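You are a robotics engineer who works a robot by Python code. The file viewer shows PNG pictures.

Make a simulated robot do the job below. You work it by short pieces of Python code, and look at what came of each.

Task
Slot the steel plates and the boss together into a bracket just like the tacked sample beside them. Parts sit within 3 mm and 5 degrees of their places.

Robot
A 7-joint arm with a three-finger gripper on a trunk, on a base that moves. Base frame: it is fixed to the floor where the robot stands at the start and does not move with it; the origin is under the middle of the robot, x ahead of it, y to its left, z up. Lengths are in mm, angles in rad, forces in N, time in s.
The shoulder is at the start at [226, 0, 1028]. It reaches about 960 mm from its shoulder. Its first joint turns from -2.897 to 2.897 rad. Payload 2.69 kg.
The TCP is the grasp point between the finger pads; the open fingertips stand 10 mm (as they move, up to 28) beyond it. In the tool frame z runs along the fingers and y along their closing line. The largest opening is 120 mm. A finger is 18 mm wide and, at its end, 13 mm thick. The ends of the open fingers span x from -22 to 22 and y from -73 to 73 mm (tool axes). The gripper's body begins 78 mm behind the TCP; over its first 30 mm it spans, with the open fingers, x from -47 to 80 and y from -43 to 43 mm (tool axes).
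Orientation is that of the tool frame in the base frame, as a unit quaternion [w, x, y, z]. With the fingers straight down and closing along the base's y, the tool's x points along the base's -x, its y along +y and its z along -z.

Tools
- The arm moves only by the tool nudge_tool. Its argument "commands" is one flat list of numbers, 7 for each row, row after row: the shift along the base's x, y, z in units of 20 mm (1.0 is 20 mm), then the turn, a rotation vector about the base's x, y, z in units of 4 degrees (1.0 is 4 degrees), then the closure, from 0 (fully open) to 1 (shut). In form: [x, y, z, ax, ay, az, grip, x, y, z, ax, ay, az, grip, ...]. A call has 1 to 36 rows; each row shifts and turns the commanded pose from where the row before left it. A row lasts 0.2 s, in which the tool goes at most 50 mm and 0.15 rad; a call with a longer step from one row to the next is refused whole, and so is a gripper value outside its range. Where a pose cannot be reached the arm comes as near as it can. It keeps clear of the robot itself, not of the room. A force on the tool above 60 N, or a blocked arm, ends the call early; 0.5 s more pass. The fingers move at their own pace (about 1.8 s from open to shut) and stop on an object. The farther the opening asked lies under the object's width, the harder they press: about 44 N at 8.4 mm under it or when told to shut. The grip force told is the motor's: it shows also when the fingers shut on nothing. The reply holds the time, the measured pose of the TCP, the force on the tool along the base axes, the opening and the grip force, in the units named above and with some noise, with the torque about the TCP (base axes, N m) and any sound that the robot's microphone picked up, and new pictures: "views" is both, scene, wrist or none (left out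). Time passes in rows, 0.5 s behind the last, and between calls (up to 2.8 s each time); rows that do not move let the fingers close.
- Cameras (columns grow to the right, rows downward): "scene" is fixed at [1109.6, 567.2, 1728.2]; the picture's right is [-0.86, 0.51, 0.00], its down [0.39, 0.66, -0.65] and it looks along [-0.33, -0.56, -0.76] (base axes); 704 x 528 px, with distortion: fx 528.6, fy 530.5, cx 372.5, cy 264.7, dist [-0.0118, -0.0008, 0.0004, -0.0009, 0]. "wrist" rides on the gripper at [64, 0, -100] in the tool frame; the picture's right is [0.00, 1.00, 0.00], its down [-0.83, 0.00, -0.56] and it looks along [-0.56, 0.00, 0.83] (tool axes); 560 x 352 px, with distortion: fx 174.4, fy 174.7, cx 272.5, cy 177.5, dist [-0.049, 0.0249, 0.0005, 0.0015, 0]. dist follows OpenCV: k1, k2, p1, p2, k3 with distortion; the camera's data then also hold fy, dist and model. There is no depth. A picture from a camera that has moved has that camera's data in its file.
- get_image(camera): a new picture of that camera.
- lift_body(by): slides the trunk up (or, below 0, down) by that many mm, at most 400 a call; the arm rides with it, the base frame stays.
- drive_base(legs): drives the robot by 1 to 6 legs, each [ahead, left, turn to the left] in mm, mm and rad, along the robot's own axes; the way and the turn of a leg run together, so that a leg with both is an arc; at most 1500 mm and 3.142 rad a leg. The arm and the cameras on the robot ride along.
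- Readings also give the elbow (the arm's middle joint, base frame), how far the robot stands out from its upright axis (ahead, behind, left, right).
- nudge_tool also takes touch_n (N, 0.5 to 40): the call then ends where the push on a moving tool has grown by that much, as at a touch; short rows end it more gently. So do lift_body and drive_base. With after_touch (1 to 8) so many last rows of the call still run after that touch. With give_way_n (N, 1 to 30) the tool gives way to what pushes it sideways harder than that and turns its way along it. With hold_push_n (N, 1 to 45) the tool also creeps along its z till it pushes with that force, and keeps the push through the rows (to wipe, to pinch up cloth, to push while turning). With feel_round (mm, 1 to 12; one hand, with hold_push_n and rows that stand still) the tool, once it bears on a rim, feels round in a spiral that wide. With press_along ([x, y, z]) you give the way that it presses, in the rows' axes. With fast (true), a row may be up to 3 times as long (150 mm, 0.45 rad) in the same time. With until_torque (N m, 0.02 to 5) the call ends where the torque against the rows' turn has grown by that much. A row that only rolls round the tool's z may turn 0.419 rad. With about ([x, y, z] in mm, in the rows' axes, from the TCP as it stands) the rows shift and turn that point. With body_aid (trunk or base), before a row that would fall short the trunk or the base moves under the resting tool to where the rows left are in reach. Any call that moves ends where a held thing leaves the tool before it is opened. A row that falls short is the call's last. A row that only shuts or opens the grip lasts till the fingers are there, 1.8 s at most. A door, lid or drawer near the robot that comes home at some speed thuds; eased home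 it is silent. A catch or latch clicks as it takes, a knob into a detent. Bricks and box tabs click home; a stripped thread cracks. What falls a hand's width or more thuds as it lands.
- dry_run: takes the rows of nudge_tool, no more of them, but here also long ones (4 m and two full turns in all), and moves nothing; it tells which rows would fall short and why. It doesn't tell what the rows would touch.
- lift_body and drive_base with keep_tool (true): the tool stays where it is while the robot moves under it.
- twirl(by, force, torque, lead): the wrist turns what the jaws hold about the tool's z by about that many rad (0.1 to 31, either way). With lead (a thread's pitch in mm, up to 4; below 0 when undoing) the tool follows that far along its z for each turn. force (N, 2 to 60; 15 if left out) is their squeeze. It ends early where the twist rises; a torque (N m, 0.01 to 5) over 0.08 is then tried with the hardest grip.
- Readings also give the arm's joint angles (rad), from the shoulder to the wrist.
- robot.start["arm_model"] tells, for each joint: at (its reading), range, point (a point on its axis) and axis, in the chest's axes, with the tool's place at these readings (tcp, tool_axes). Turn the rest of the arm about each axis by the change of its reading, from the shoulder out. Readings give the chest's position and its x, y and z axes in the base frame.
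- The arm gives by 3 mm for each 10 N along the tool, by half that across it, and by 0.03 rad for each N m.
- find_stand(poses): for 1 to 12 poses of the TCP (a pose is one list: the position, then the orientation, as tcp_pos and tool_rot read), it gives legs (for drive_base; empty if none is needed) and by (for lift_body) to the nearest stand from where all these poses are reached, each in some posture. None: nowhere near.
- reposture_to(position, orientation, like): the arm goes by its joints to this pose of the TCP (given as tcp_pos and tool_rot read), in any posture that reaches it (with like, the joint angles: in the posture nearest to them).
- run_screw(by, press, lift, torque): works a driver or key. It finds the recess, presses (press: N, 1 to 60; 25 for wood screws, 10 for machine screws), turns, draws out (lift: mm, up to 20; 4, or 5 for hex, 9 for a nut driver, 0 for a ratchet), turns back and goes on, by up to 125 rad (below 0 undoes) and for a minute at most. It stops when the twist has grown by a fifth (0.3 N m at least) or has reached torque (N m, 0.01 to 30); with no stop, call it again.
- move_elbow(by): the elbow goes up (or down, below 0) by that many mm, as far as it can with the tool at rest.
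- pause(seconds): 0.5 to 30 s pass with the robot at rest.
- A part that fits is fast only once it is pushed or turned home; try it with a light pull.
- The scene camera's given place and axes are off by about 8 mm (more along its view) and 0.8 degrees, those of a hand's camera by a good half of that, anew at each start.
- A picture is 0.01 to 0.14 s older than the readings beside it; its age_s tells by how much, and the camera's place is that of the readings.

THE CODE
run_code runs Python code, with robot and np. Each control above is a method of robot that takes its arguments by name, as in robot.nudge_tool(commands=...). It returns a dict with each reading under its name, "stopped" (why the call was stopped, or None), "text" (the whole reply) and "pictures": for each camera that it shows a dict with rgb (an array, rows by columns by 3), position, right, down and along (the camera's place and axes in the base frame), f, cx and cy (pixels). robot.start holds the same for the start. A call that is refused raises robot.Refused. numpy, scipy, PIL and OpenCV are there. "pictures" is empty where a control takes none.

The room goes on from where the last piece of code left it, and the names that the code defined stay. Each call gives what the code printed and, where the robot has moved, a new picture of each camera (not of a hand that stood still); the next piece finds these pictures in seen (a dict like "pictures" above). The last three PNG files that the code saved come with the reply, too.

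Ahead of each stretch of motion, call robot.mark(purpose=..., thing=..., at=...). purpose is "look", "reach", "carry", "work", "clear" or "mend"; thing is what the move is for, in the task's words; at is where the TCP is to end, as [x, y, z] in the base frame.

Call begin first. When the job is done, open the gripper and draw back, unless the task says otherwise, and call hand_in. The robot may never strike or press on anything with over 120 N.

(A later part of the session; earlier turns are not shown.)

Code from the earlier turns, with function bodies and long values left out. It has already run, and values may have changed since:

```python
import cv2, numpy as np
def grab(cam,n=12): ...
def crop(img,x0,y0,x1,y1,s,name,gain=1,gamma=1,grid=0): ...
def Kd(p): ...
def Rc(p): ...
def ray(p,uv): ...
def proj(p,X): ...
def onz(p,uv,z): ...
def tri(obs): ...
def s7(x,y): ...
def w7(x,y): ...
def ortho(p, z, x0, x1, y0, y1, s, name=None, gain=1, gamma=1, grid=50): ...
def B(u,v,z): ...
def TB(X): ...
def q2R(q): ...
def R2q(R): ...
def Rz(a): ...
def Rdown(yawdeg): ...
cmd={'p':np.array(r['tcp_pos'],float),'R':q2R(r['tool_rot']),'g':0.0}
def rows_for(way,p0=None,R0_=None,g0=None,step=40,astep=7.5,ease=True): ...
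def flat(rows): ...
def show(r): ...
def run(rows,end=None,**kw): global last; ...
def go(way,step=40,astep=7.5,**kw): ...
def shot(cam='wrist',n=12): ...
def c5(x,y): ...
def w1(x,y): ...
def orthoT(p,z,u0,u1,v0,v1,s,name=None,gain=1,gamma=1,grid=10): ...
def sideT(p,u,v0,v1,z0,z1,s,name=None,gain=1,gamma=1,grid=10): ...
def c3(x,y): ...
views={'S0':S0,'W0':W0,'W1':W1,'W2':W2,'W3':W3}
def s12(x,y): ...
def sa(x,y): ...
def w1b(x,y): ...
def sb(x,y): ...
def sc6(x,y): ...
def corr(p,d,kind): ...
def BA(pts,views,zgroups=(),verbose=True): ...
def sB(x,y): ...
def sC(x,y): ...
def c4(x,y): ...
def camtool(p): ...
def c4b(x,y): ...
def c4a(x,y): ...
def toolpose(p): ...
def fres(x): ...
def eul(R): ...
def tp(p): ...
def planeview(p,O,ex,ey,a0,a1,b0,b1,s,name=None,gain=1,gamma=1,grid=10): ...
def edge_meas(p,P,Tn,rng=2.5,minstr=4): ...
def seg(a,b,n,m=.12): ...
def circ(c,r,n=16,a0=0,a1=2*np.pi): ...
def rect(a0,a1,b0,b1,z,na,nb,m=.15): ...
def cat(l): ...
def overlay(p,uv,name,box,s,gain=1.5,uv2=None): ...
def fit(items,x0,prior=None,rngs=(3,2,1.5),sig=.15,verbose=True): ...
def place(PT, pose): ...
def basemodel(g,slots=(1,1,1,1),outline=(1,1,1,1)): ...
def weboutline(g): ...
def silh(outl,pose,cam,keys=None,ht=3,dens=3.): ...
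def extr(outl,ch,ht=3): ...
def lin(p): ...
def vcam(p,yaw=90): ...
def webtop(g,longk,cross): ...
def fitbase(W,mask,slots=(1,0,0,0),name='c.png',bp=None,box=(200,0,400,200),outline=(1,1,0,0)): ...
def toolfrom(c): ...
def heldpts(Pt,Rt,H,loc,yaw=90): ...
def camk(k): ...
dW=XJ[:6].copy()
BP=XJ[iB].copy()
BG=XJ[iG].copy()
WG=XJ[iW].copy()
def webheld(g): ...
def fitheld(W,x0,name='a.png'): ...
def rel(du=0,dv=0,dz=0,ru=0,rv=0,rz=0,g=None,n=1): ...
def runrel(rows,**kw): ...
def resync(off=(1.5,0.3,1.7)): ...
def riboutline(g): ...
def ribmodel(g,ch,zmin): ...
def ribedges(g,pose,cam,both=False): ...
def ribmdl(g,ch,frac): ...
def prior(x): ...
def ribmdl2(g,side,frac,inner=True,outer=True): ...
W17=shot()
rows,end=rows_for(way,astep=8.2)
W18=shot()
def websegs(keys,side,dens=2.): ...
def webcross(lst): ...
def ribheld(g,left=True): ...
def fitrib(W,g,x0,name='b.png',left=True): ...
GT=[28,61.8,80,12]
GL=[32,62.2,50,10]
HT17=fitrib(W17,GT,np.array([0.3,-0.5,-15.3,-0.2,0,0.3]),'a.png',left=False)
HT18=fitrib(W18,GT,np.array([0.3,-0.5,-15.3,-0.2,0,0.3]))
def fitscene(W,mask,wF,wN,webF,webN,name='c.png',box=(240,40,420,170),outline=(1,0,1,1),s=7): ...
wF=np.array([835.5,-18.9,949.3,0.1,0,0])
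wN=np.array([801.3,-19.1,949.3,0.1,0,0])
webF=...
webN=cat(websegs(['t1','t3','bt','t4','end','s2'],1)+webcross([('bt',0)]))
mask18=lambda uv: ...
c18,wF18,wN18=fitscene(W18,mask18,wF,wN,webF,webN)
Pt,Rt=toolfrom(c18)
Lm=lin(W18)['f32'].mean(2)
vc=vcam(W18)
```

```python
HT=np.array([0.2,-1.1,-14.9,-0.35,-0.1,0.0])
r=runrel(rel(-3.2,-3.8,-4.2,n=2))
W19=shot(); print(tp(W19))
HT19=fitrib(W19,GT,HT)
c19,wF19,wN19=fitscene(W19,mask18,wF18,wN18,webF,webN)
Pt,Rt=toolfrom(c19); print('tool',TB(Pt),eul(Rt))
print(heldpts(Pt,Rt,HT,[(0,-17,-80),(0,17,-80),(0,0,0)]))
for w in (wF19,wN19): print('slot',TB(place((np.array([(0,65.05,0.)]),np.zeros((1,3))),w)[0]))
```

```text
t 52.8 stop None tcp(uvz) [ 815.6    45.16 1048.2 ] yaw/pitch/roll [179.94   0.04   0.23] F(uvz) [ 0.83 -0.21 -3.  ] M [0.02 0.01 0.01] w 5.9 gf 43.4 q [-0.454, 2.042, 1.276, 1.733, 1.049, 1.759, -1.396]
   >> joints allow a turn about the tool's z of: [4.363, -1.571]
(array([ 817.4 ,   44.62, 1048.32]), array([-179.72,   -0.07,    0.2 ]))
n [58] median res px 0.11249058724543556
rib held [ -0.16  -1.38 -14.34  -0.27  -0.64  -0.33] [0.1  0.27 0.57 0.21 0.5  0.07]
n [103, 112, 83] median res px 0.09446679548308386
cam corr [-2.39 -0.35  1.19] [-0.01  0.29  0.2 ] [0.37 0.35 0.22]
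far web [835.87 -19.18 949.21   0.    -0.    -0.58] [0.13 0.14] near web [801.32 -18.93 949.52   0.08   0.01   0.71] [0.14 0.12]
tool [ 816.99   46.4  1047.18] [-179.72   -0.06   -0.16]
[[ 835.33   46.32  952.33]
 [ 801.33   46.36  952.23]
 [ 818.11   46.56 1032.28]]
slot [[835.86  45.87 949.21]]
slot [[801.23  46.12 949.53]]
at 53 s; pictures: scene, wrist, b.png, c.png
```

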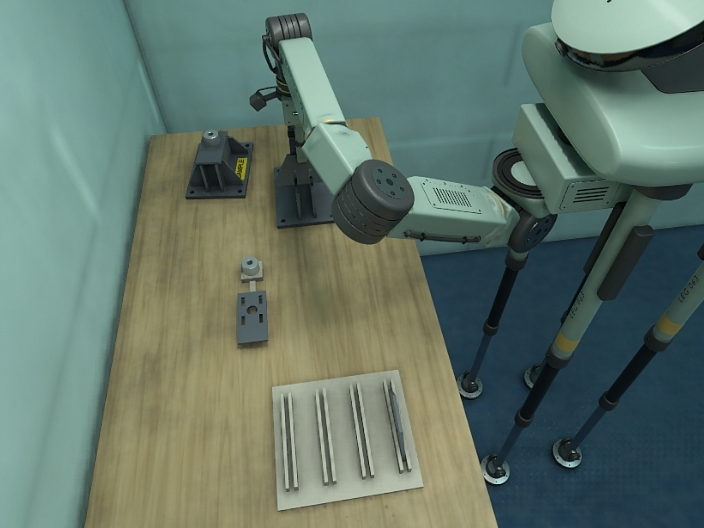

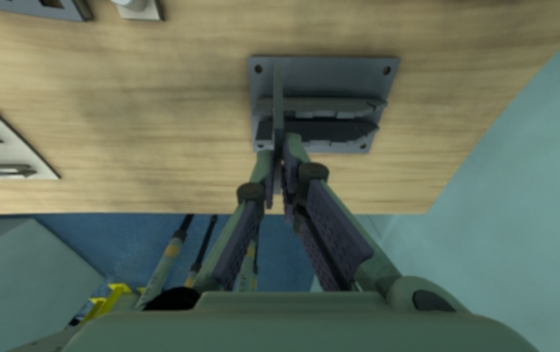

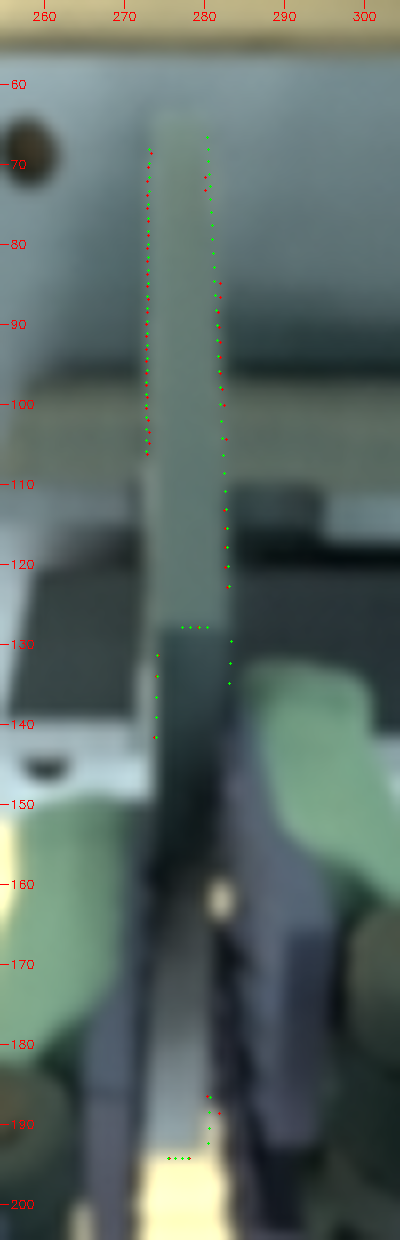

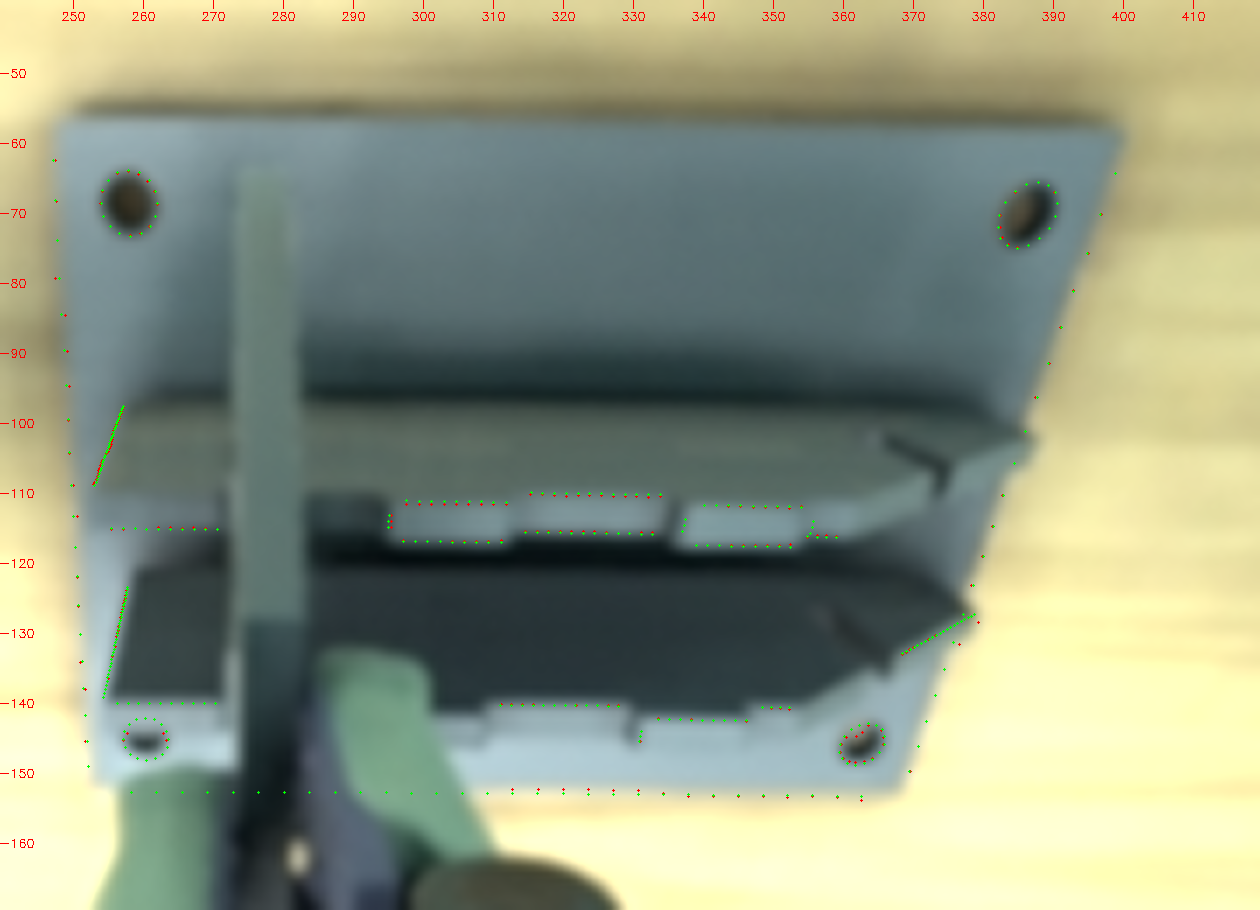

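```python
crop(W19['f32'],250,95,300,155,16,'a.png',gain=2.2,grid=5)
Lm=lin(W19)['f32'].mean(2)
np.set_printoptions(precision=0,suppress=True,linewidth=200)
print('col',np.arange(266,288))
for r0,r1 in((100,104),(106,108),(112,114),(117,119),(122,126),(129,131),(135,138),(142,143),(147,148)):
    print(r0,r1,Lm[r0:r1+1,266:288].mean(0))
np.set_printoptions(precision=2,suppress=True,linewidth=160)
for w in (wF19,wN19):
    loc=np.array([(3,68.45,0),(3,68.45,-20),(3,61.65,0.)]); print(proj(c19,place((loc,loc),w)[0]).T)
print(W19['position'],TB(c19['position']))
```

```text
col [266 267 268 269 270 271 272 273 274 275 276 277 278 279 280 281 282 283 284 285 286 287]
100 104 [18. 18. 18. 18. 17. 17. 17. 20. 24. 24. 23. 23. 23. 22. 22. 22. 21. 19. 17. 17. 16. 16.]
106 108 [19. 18. 19. 18. 18. 18. 19. 23. 25. 23. 22. 22. 22. 22. 22. 22. 21. 19. 18. 18. 17. 17.]
112 114 [22. 22. 22. 21. 18. 14. 16. 25. 27. 23. 22. 22. 22. 22. 21. 20. 17. 11.  7.  6.  6.  7.]
117 119 [ 8.  7.  5.  4.  3.  3.  7. 15. 22. 23. 22. 22. 21. 21. 21. 21. 17.  9.  3.  1.  1.  1.]
122 126 [ 6.  6.  6.  6.  6.  6.  8. 15. 21. 22. 21. 21. 21. 21. 21. 21. 18. 13.  7.  5.  5.  5.]
129 131 [ 7.  7.  6.  6.  6.  7. 11. 17. 15. 10.  8.  8.  9. 10. 10. 10.  9.  7.  5.  4.  4.  4.]
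135 138 [ 7.  7.  6.  6.  6. 12. 26. 35. 20.  8.  6.  6.  6.  6.  6.  6.  5.  4.  5.  8. 10. 13.]
142 143 [62. 61. 61. 61. 55. 45. 41. 36. 18.  6.  4.  4.  3.  3.  3.  3.  5.  7.  9. 12. 16. 22.]
147 148 [76. 76. 78. 83. 87. 87. 77. 49. 18.  4.  2.  2.  1.  1.  1.  1.  4.  9. 14. 16. 17. 19.]
[[272.87 272.72 279.19]
 [109.47 105.29 109.52]]
[[272.33 272.23 278.09]
 [139.99 134.18 140.01]]
[ 836.3 -281.5 1148.4] [ 882.96   51.48 1144.15]
at 53 s; pictures: a.png
```

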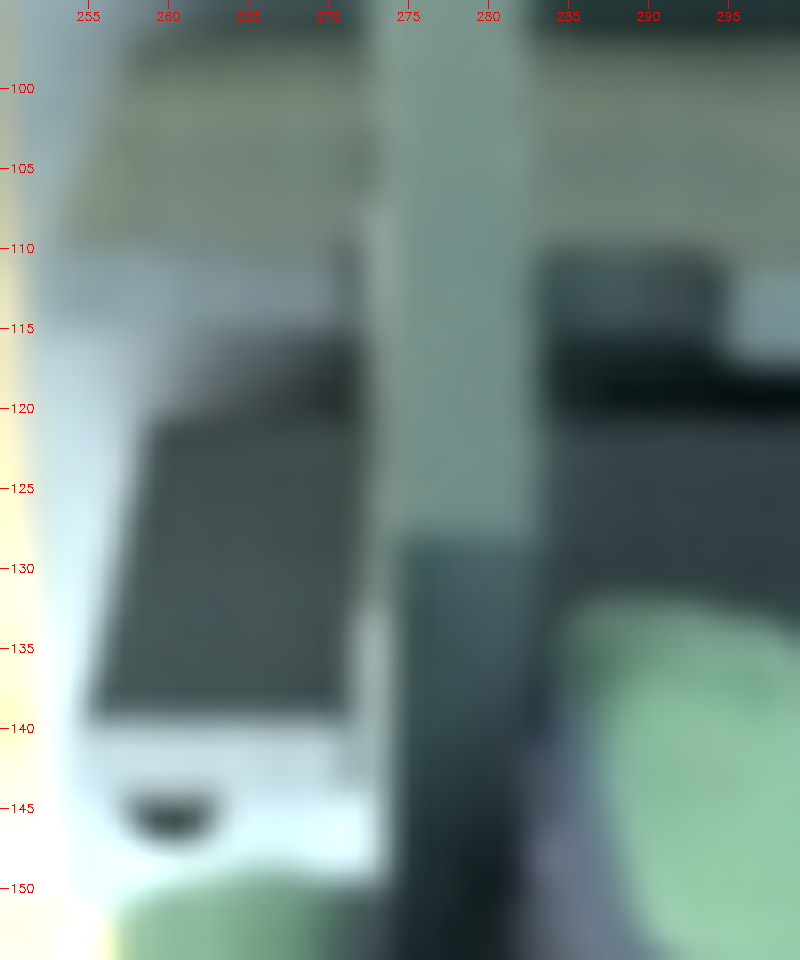

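```python
rows=rel(0.2,0,-9,n=6)+rel(dz=-30,n=6)+rel(dz=-10,n=5)+rel(dz=-18.5,n=5)
r=runrel(rows,touch_n=7)
W20=shot(); print(tp(W20))
crop(W20['f32'],200,30,440,220,5,'a.png',gain=1.8,grid=10)
```

```text
t 57.6 stop None tcp(uvz) [816.86  44.15 982.5 ] yaw/pitch/roll [-179.93   -0.05    0.36] F(uvz) [ 0.47  3.73 -1.7 ] M [ 0.11 -0.05  0.05] w 5.9 gf 43.6 q [-0.469, 1.972, 1.365, 1.847, 1.129, 1.653, -1.436]
   >> joints allow a turn about the tool's z of: [4.538, -1.571]
(array([816.55,  44.91, 983.11]), array([-179.69,    0.01,    0.29]))
at 58 s; pictures: scene, wrist, a.png
```

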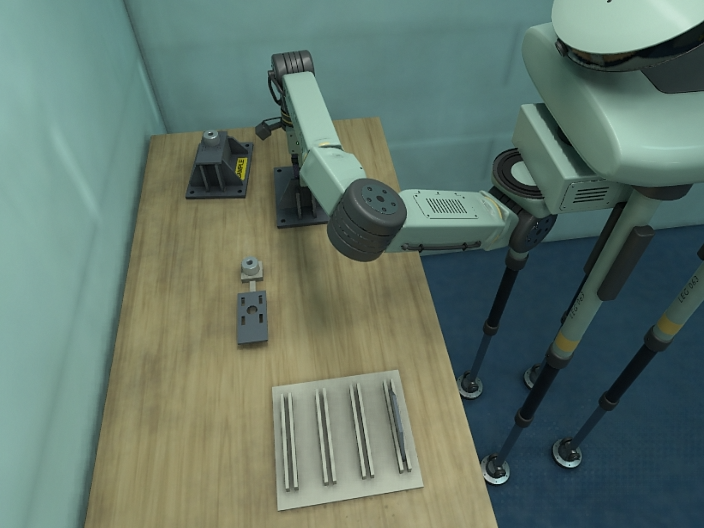

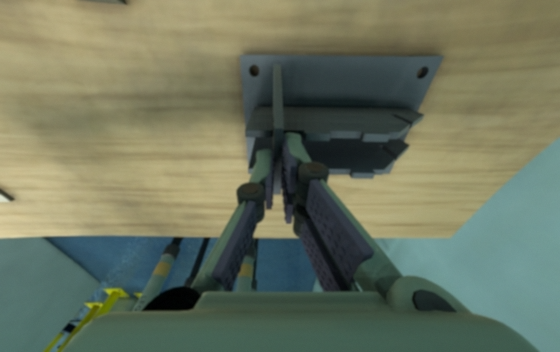

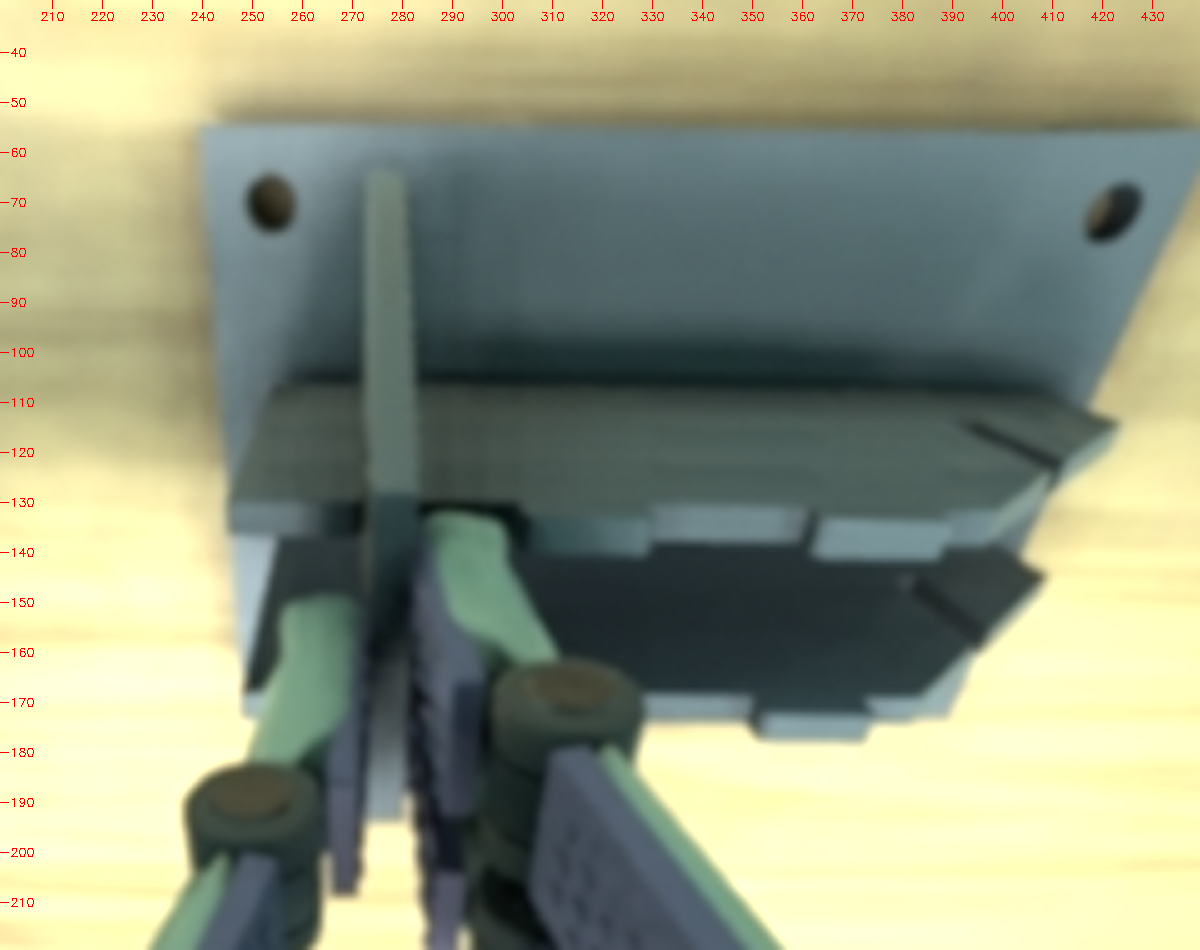

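```python
r=runrel(rel(0.2,1.3,-4,n=3),touch_n=7)
robot.mark(purpose="clear",thing="tall rib plate",at=list(B(817,46,1000)))
r=runrel(rel(g=0.9125)+rel(g=0.9125))
W21=shot(); print(tp(W21))
crop(W21['f32'],200,30,440,220,5,'a.png',gain=1.8,grid=10)
```

```text
t 58.6 stop None tcp(uvz) [816.19  44.75 977.9 ] yaw/pitch/roll [-179.95   -0.05    0.36] F(uvz) [-0.67  0.6  -2.7 ] M [-0.01  0.02  0.03] w 5.9 gf 43.6 q [-0.471, 1.967, 1.37, 1.854, 1.134, 1.646, -1.436]
   >> joints allow a turn about the tool's z of: [4.538, -1.571]
t 59.4 stop None tcp(uvz) [816.19  44.75 977.8 ] yaw/pitch/roll [179.94  -0.05   0.36] F(uvz) [-0.15  0.37  0.5 ] M [ 0.   -0.03 -0.01] w 10.9 gf 0.0 q [-0.471, 1.965, 1.37, 1.854, 1.134, 1.644, -1.435]
   >> mean force: [0.28, 0.02, -1.08]
   >> joints allow a turn about the tool's z of: [4.538, -1.571]
(array([816.82,  44.79, 977.41]), array([-179.68,    0.01,    0.29]))
at 59 s; pictures: scene, wrist, a.png
```

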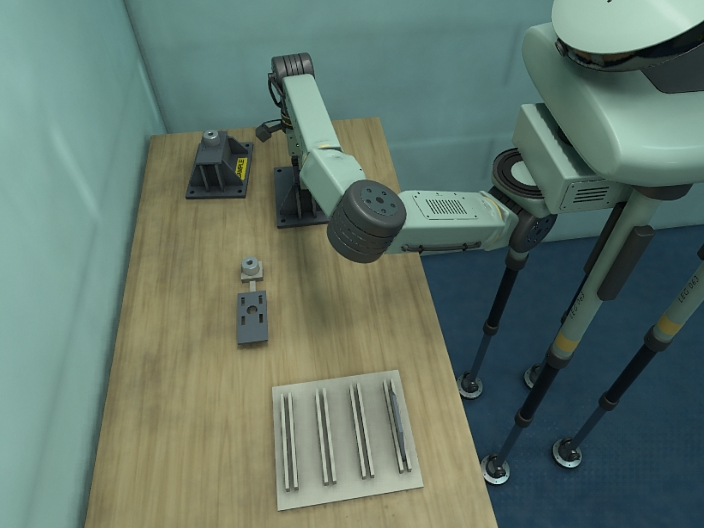

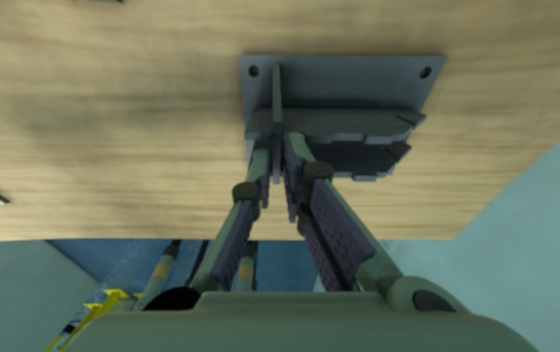

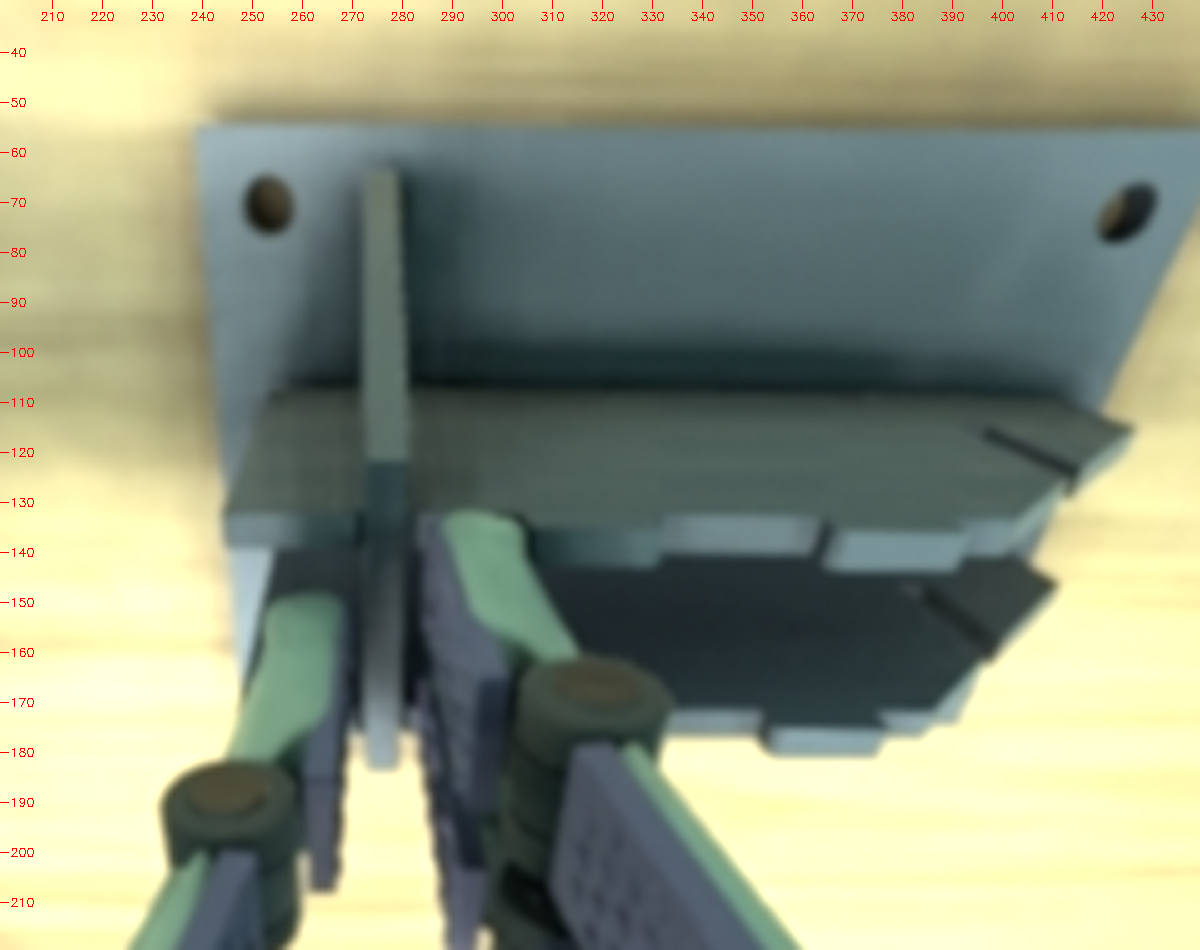

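```python
HT21=fitrib(W21,GT,np.array([0.2,-1.3,-28.3,0,0,0]))
print('rib top z',tp(W21)[0][2]+HT21[2])
p=TB(cmd['p']); print(p)
rows1,e1=rows_for([(B(p[0],p[1],997),cmd['R'],0.9125,20)])
rows2,e2=rows_for([(B(808,110,1005),Rdown(168),0.78,40),(B(715,520,985),Rdown(95),0.78,45),(B(711,579,962),Rdown(89.9),0.78,32)],*e1,astep=8.2)
d=robot.dry_run(commands=flat(rows1+rows2))['text']; print(len(rows1+rows2),d)
if d.startswith('every') and abs(tp(W21)[0][2]+HT21[2]-949.3)<2.5:
    r=run(rows1,e1)
    robot.mark(purpose="reach",thing="low rib plate in the rack",at=list(B(711.3,580.7,931.3)))
    r=run(rows2,e2)
    W22=shot(); S22=shot('scene'); print(tp(W22))
    crop(W22['f32'],220,0,340,200,5,'a.png',gain=1.3,grid=10)
    crop(S22['f32'],265,130,350,235,8,'c.png',gain=1.8,grid=10)
```

```text
n [67] median res px 0.03210004256329769
rib held [  0.24  -0.87 -29.62   0.19   0.03  -0.22] [0.05 0.14 0.3  0.08 0.19 0.05]
rib top z 947.7888828550588
[814.2  43.5 976.3]
16 every row is in reach
t 60.2 stop None tcp(uvz) [814.69  44.48 997.7 ] yaw/pitch/roll [-179.95   -0.07    0.25] F(uvz) [-0.18  1.   -0.4 ] M [-0.03  0.01  0.03] w 10.9 gf 0.0 q [-0.471, 1.99, 1.34, 1.829, 1.105, 1.672, -1.428]
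   >> joints allow a turn about the tool's z of: [4.538, -1.571]
t 63.6 stop None tcp(uvz) [714.95 582.25 964.5 ] yaw/pitch/roll [89.9  -0.16  0.03] F(uvz) [ 0.18 -0.47  0.8 ] M [0.01 0.   0.01] w 25.8 gf 0.0 q [-1.848, 1.806, 1.262, 1.977, 1.229, 1.751, 1.377]
   >> joints allow a turn about the tool's z of: [1.571, -1.047]
(array([716.1 , 582.9 , 964.51]), array([90.24, -0.12,  0.01]))
at 64 s; pictures: scene, wrist, b.png, a.png, c.png
```

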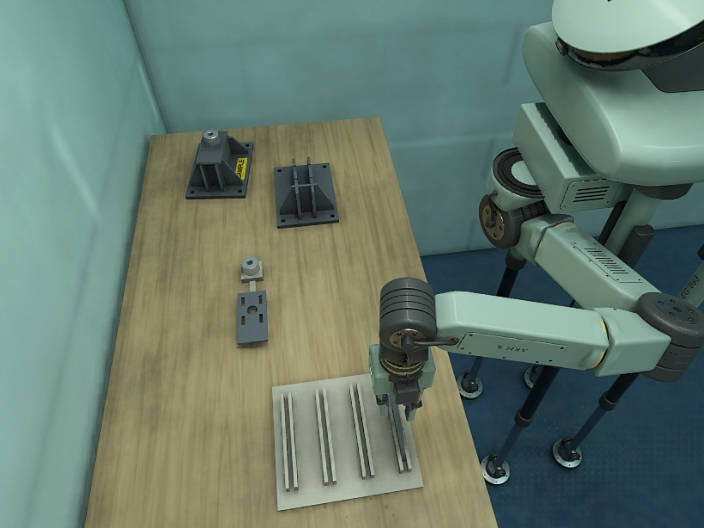

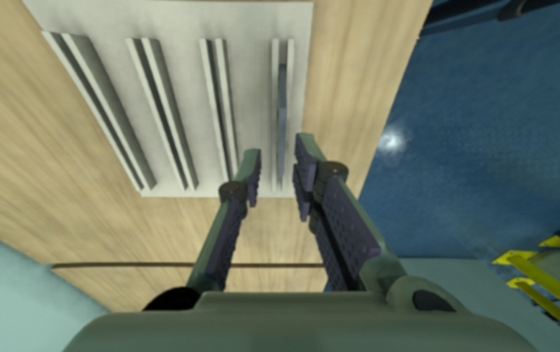

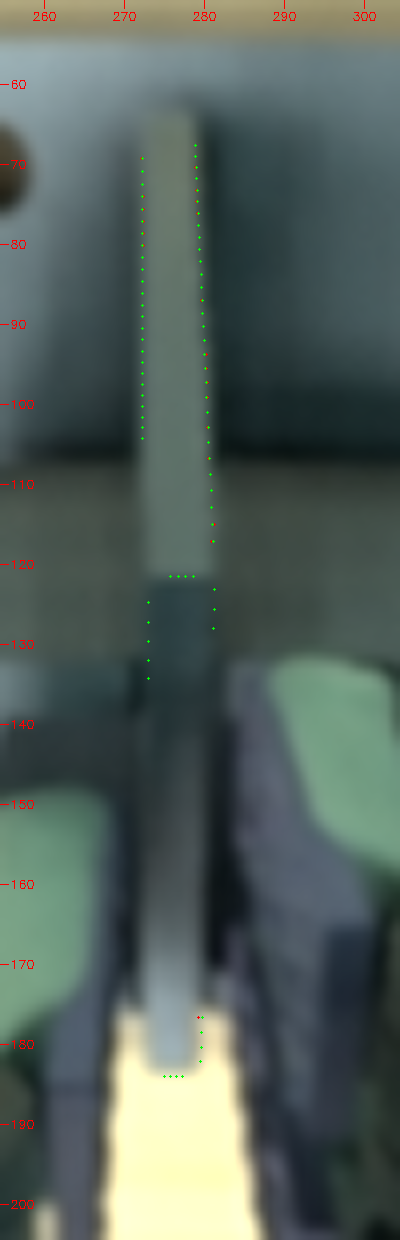

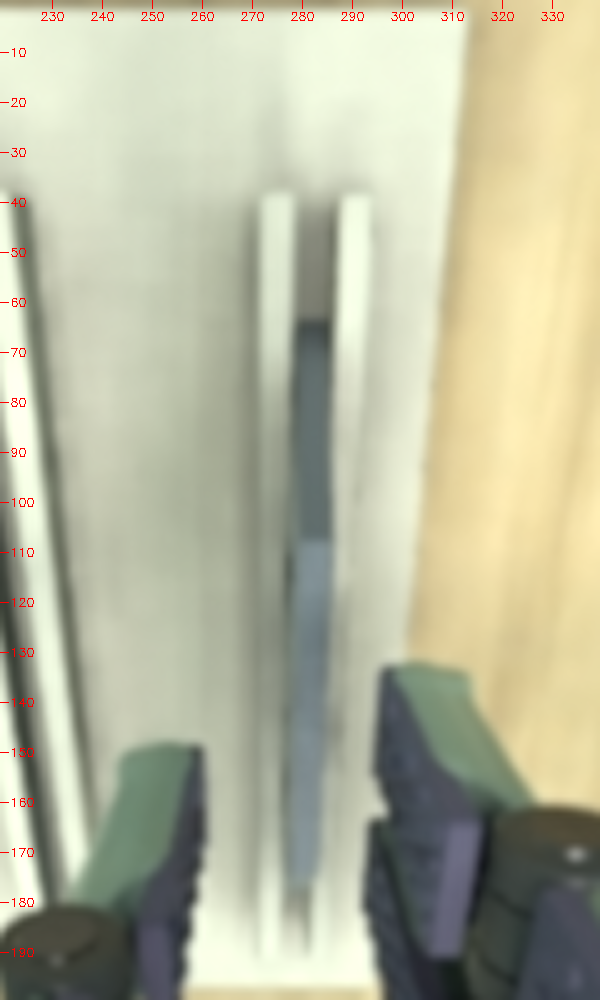

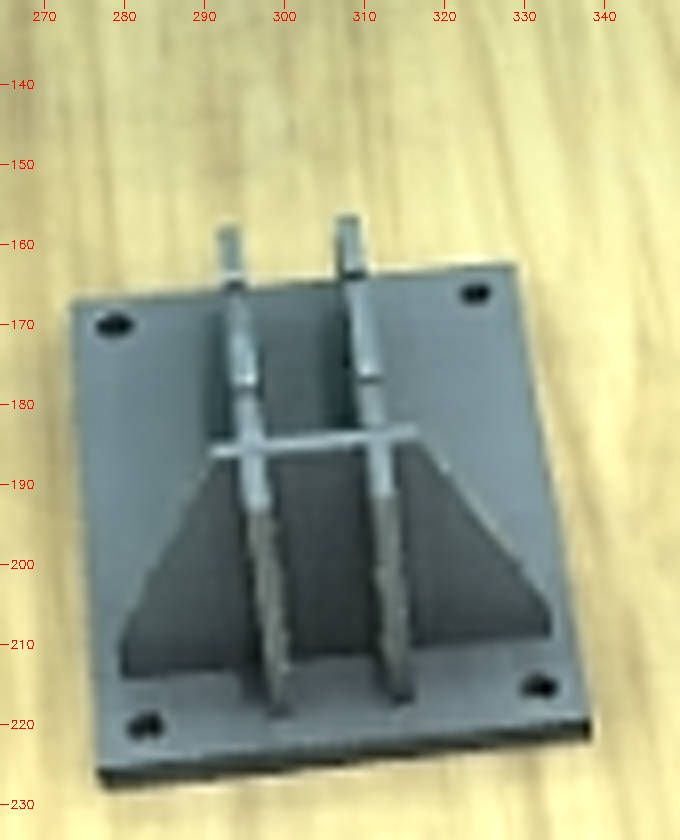

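```python
vc=vcam(W22)
mdl=cat([seg((s_,-30,0),(s_,25,0),20,.05) for s_ in(-3,3)]+[seg((-3,b,0),(3,b,0),4,.33) for b in(-32,32)])
x0=np.array([-4.5,-2,-50,0,0,0.])
x,sd,M=fit([(lambda x:vc,lambda x:place(mdl,x),None)],x0,prior=lambda x:(x-x0)/[3,3,1,.5,.05,.05]); print(x,sd)
dz=x[2]+17
rows=rel(x[0],x[1],-14,g=0.84)+rel(0,0,dz+14,g=0.84,n=2)+rel(g=1.0)
if abs(x[0]+4.5)<2.5 and abs(x[1]+2)<2.5 and abs(x[2]+50)<2.5:
    r=runrel(rows)
    W23=shot(); print(tp(W23))
    crop(W23['f32'],230,20,330,220,6,'a.png',gain=1.3,grid=10)
```

```text
n [25] median res px 0.04413277390796245
[ -2.09  -3.45 -43.24   0.14   0.     0.  ] [0.04 0.12 0.32 0.13 0.05 0.05]
at 64 s; pictures: none, as the robot has not moved
```

```python
crop(W22['f32'],260,95,305,200,9,'a.png',gain=1.3,grid=5)
for z in (-48,-50,-52):
    print(z,TB(onz(vc,[(282.3,107.4),(279.3,177.5)],z)))
print(proj(vc,place(mdl,x0)[0])[[0,19,20,39,40,44]])
```

```text
-48 [[ -4.07 -34.75 -48.  ]
 [ -3.44  32.51 -48.  ]]
-50 [[ -4.19 -34.32 -50.  ]
 [ -3.55  33.87 -50.  ]]
-52 [[ -4.31 -33.89 -52.  ]
 [ -3.66  35.23 -52.  ]]
[[286.11 113.85]
 [283.71 165.94]
 [278.81 113.82]
 [277.56 165.93]
 [283.93 107.82]
 [281.36 174.32]]
at 64 s; pictures: a.png
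```

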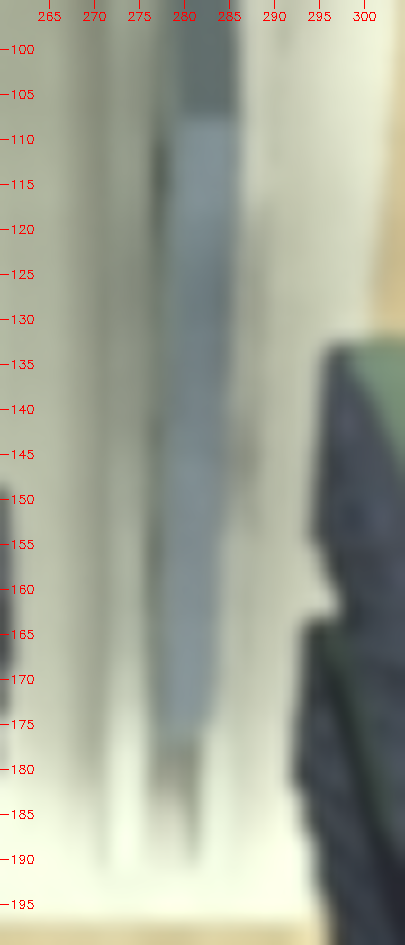

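```python
rows=rel(-4.2,-2.2,-14,g=0.84)+rel(0,0,-19.2,g=0.84,n=2)+rel(g=1.0)
r=runrel(rows)
W23=shot(); print(tp(W23))
crop(W23['f32'],230,20,330,220,6,'a.png',gain=1.3,grid=10)
p=TB(cmd['p']); print(p)
way=[(B(p[0],p[1],p[2]+28),cmd['R'],1,16),(B(p[0]+3,p[1]-25,995),cmd['R'],1,35),(B(780,200,1045),Rdown(150),1,46),(B(812,-20,1040),Rdown(178),1,46),(B(815,-72,1022),Rdown(179.8),1,30),(B(815,-75,999),Rdown(179.8),1,14)]
rows,end=rows_for(way,astep=8.2); print(len(rows),robot.dry_run(commands=flat(rows))['text'])
```

```text
t 65.9 stop None tcp(uvz) [709.27 578.93 930.7 ] yaw/pitch/roll [89.9  -0.16  0.03] F(uvz) [ 0.72 -0.47  0.1 ] M [-0.03 -0.06 -0.02] w 5.9 gf 43.2 q [-1.871, 1.761, 1.314, 2.042, 1.285, 1.707, 1.358]
   >> joints allow a turn about the tool's z of: [1.571, -1.396]
(array([710.87, 578.59, 930.05]), array([90.18, -0.16,  0.05]))
[706.8 576.8 928.8]
21 every row is in reach
at 66 s; pictures: scene, wrist, a.png
```

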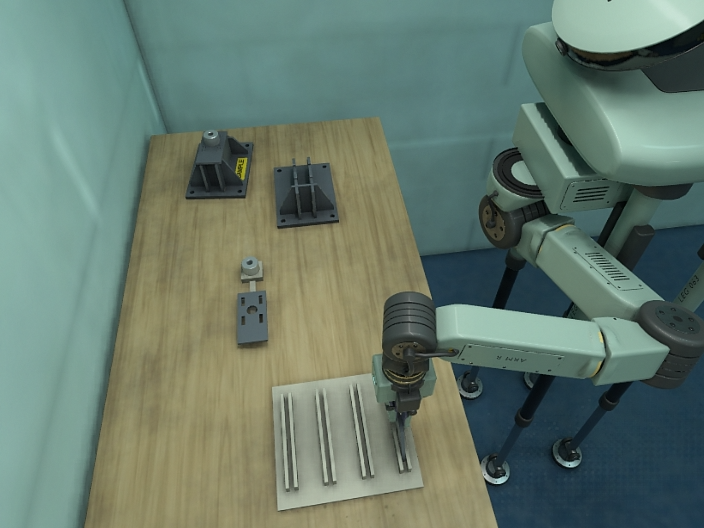

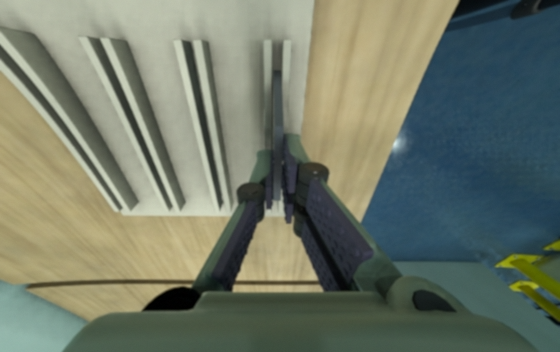

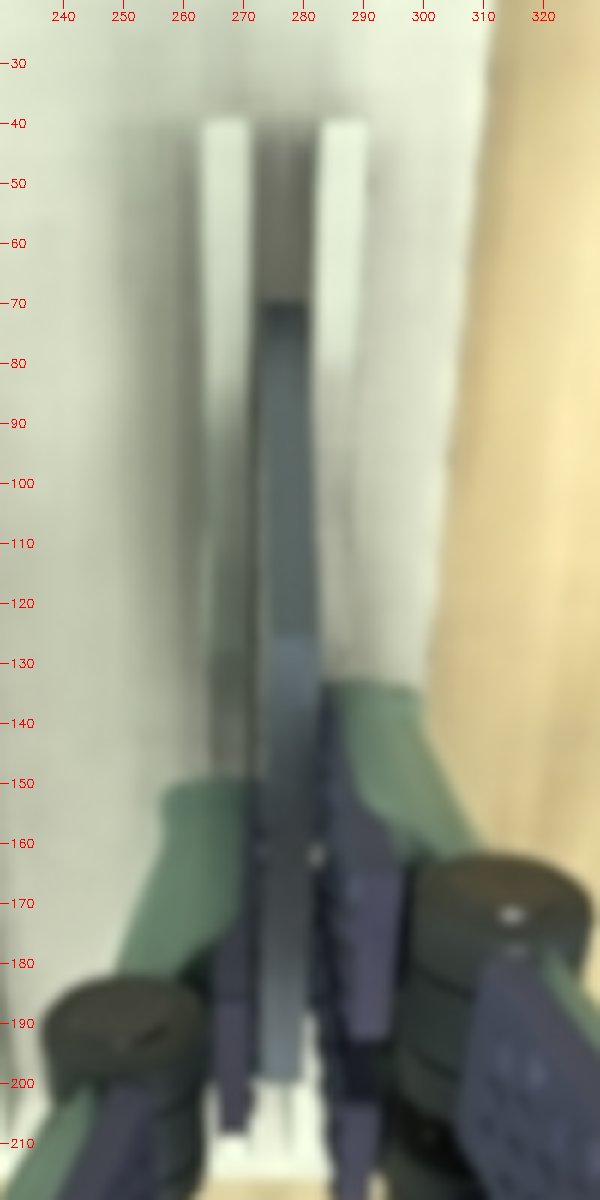

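```python
way[-2]=(B(814,-73,1024),Rdown(179.8),1,30); way[-1]=(B(814,-76.5,1000),Rdown(179.8),1,14)
rows,end=rows_for(way,astep=8.2)
robot.mark(purpose="carry",thing="low rib plate into the webs' sloped slots",at=list(B(818.5,-74,952)))
r=run(rows,end)
W24=shot(); print(tp(W24))
crop(W24['f32'],130,40,340,210,6,'a.png',gain=1.8,grid=10)
```

```text
t 70.5 stop None tcp(uvz) [ 816.18  -73.91 1002.  ] yaw/pitch/roll [179.71   0.06   0.34] F(uvz) [ 0.17  0.93 -0.9 ] M [-0.02 -0.03  0.01] w 5.9 gf 43.6 q [-0.112, 2.002, 1.457, 1.552, 1.138, 1.686, -1.484]
   >> joints allow a turn about the tool's z of: [4.538, -1.571]
(array([ 817.72,  -74.65, 1000.88]), array([179.89,  -0.02,   0.36]))
at 71 s; pictures: scene, wrist, a.png
```

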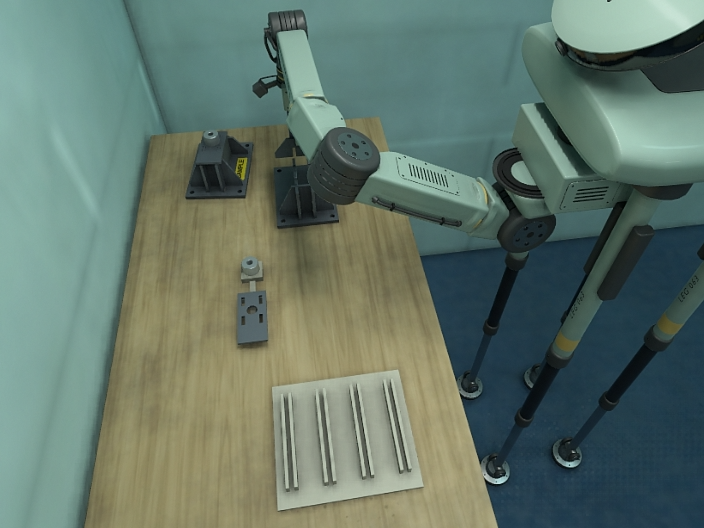

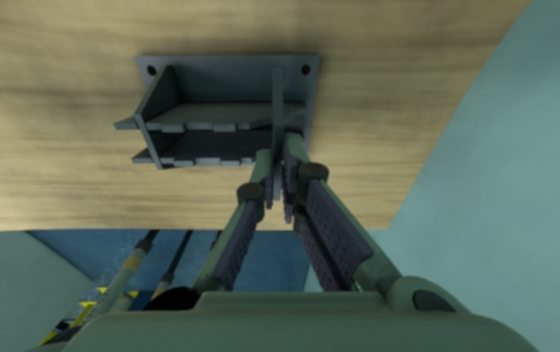

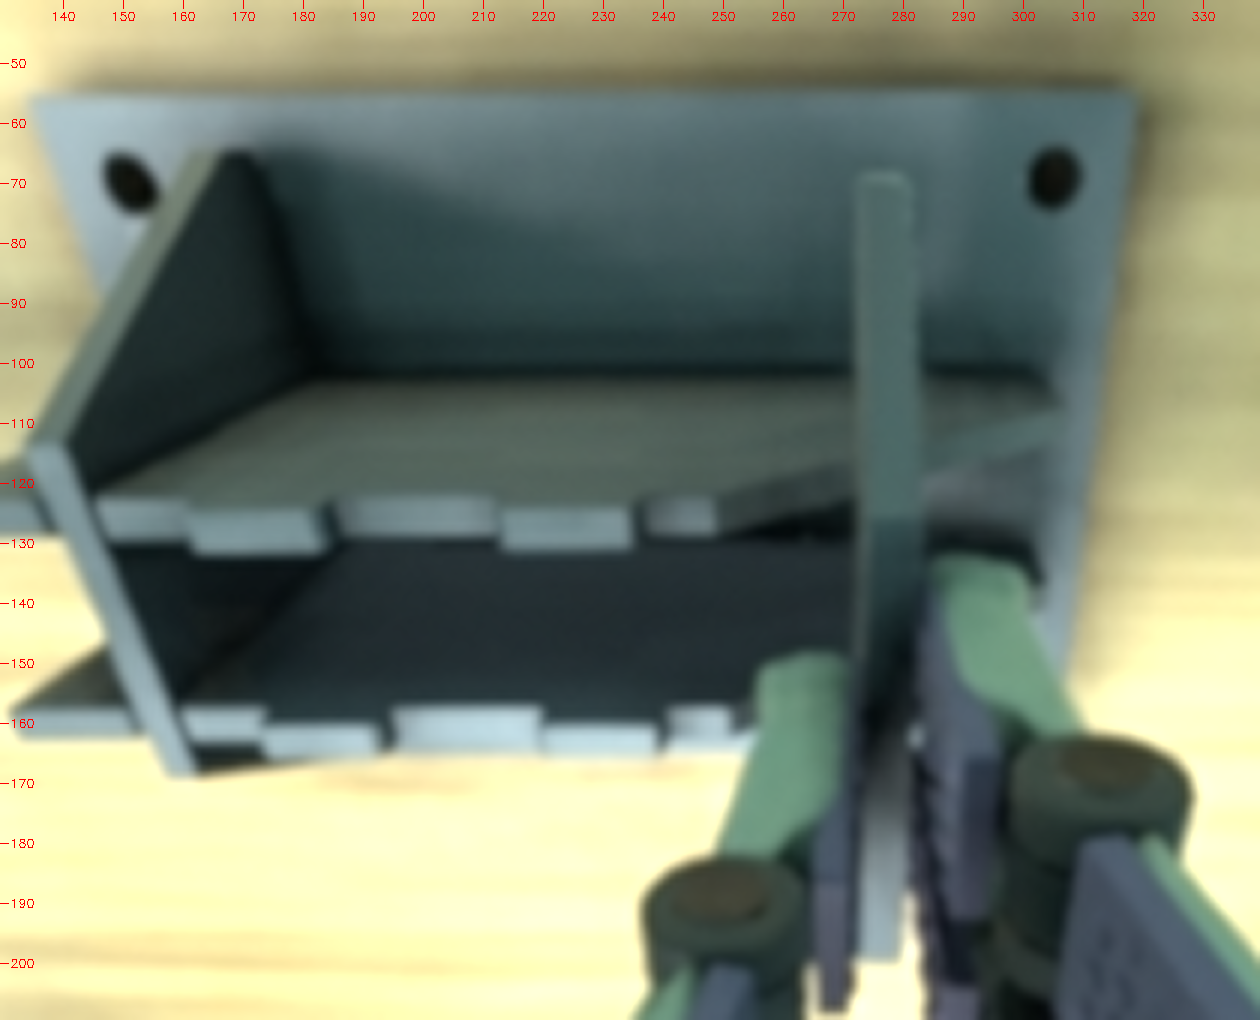

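```python
HL24=fitrib(W24,GL,np.array([0.2,1.3,-16,-0.3,0,-0.3]))
webF2=cat(websegs(['at','t3','bt','t4','t2'],-1)+websegs(['at','t3','bt','t4','t2'],1)+webcross([('at',1),('bt',0),('bt',1),('t4',1)]))
webN2=cat(websegs(['t2','at','t3','bt','t4'],1)+webcross([('t4',1)]))
mask24=lambda uv:~((uv[:,0]>270)&(uv[:,0]<285))&~((uv[:,0]>254)&(uv[:,1]>146))&~((uv[:,0]<200)&(uv[:,1]>86)&(uv[:,1]<120))&~((uv[:,0]<162)&(uv[:,1]>70))&~((uv[:,1]>145)&(uv[:,1]<154.5))
c24,wF24,wN24=fitscene(W24,mask24,np.array([835.7,-19.1,949.3,0.1,0,0]),np.array([801.4,-19.1,949.3,.1,0,0]),webF2,webN2,box=(130,40,330,180),outline=(0,1,1,1),s=6)
Pt,Rt=toolfrom(c24); print('tool',TB(Pt),eul(Rt))
print(heldpts(Pt,Rt,HL24,[(0,-17,-50),(0,17,-50),(0,0,0)]))
for w in (wF24,wN24): print('slot',TB(place((np.array([(0,-55,-23.)]),np.zeros((1,3))),w)[0]))
```

```text
n [43] median res px 0.11067346940498247
rib held [ -0.04   1.19 -14.1   -0.56  -0.53  -1.73] [0.12 0.45 0.94 0.16 0.78 0.24]
n [70, 70, 44] median res px 0.10532192008566685
cam corr [-1.35  0.99 -0.33] [-0.09  0.01  0.11] [0.48 0.46 0.31]
far web [835.95 -17.72 949.1   -0.07  -0.    -3.18] [0.19 0.27] near web [801.26 -19.02 949.3   -0.07  -0.    -0.1 ] [0.18 0.24]
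tool [ 816.92  -73.32 1001.83] [179.8    0.08   0.29]
[[833.12 -71.76 937.9 ]
 [799.13 -71.3  937.64]
 [815.71 -73.29 987.74]]
slot [[837.16 -72.72 926.13]]
slot [[801.23 -74.02 926.3 ]]
at 71 s; pictures: b.png, c.png
```

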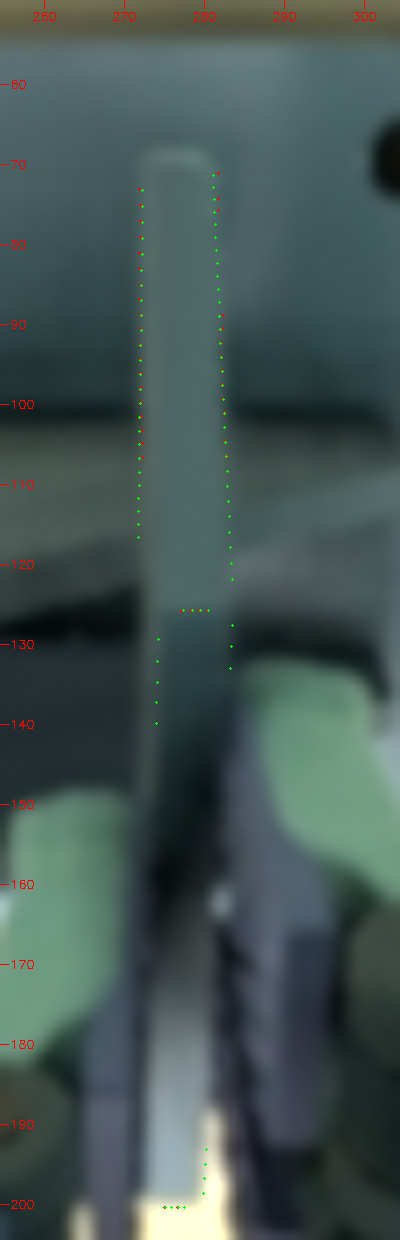

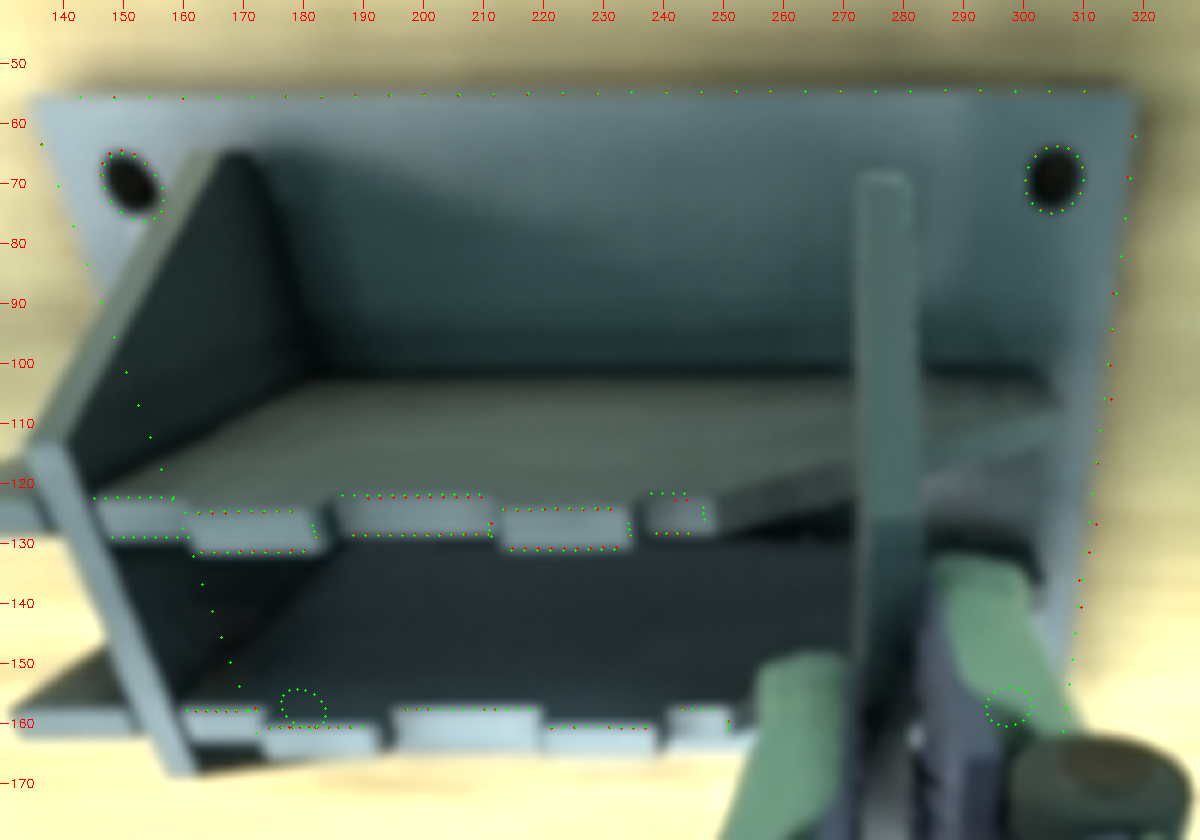

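```python
r=runrel(rel(2.7,-0.6,-4,-1.6,0,0.55,n=2))
W25=shot(); print(tp(W25))
def fitrib2(W,g,x0,name='b.png'):
    vc=vcam(W); ht,hb,H,e=g
    mdl=cat([ribheld(g),seg((3,-10,-H),(3,10,-H),10,.05)])
    x,sd,M=fit([(lambda x:vc,lambda x:place(mdl,x),None)],x0,prior=lambda x:np.r_[(x-x0)/[1,2,.4,.4,.15,.7]],rngs=(1.5,1.5,1.2))
    print('rib held',x,sd)
    overlay(W,M[0][0][M[0][2]],name,(255,50,305,205),8,gain=2.2,uv2=proj(vc,place(mdl,x)[0]))
    return x
HL25=fitrib2(W25,GL,np.array([0,1.5,-15.6,-0.4,0,-1.4]))
webF2=cat(websegs(['at','t3','bt','t4','t2'],-1)+websegs(['at','t3','bt','t4','t2'],1)+webcross([('t4',1)]))
c25,wF25,wN25=fitscene(W25,mask24,np.array([835.7,-19.1,949.3,0.1,0,0]),np.array([801.4,-19.1,949.3,.1,0,0]),webF2,webN2,box=(130,40,330,180),outline=(0,1,1,1),s=6)
Pt,Rt=toolfrom(c25); print('tool',TB(Pt),eul(Rt))
print(heldpts(Pt,Rt,HL25,[(0,-17,-50),(0,17,-50),(0,0,0)]))
crop(W25['f32'],250,95,310,155,14,'a.png',gain=2.6,grid=5)
```

```text
t 71.4 stop None tcp(uvz) [817.53 -74.35 998.  ] yaw/pitch/roll [-179.81    0.19   -1.44] F(uvz) [ 0.02 -0.32 -2.6 ] M [-0.03 -0.01  0.  ] w 5.9 gf 43.3 q [-0.133, 1.99, 1.45, 1.573, 1.145, 1.655, -1.491]
   >> joints allow a turn about the tool's z of: [4.538, -1.571]
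(array([819.31, -74.23, 998.1 ]), array([-179.54,    0.14,   -1.49]))
n [55] median res px 0.09559035575511766
rib held [ -1.16   1.59 -15.13   0.93   0.    -1.55] [0.07 0.12 0.24 0.08 0.14 0.09]
n [64, 64, 41] median res px 0.09260961457266831
cam corr [-0.88 -0.5   0.16] [-0.05  0.    0.1 ] [0.44 0.42 0.32]
far web [835.77 -19.15 949.2   -0.13  -0.    -1.66] [0.17 0.23] near web [801.11 -19.28 949.3    0.01  -0.    -0.07] [0.16 0.23]
tool [819.54 -73.35 997.71] [-179.62    0.19   -1.54]
[[834.71 -74.53 932.56]
 [800.72 -75.3  932.69]
 [817.91 -74.92 982.62]]
at 71 s; pictures: scene, wrist, b.png, c.png, a.png
```

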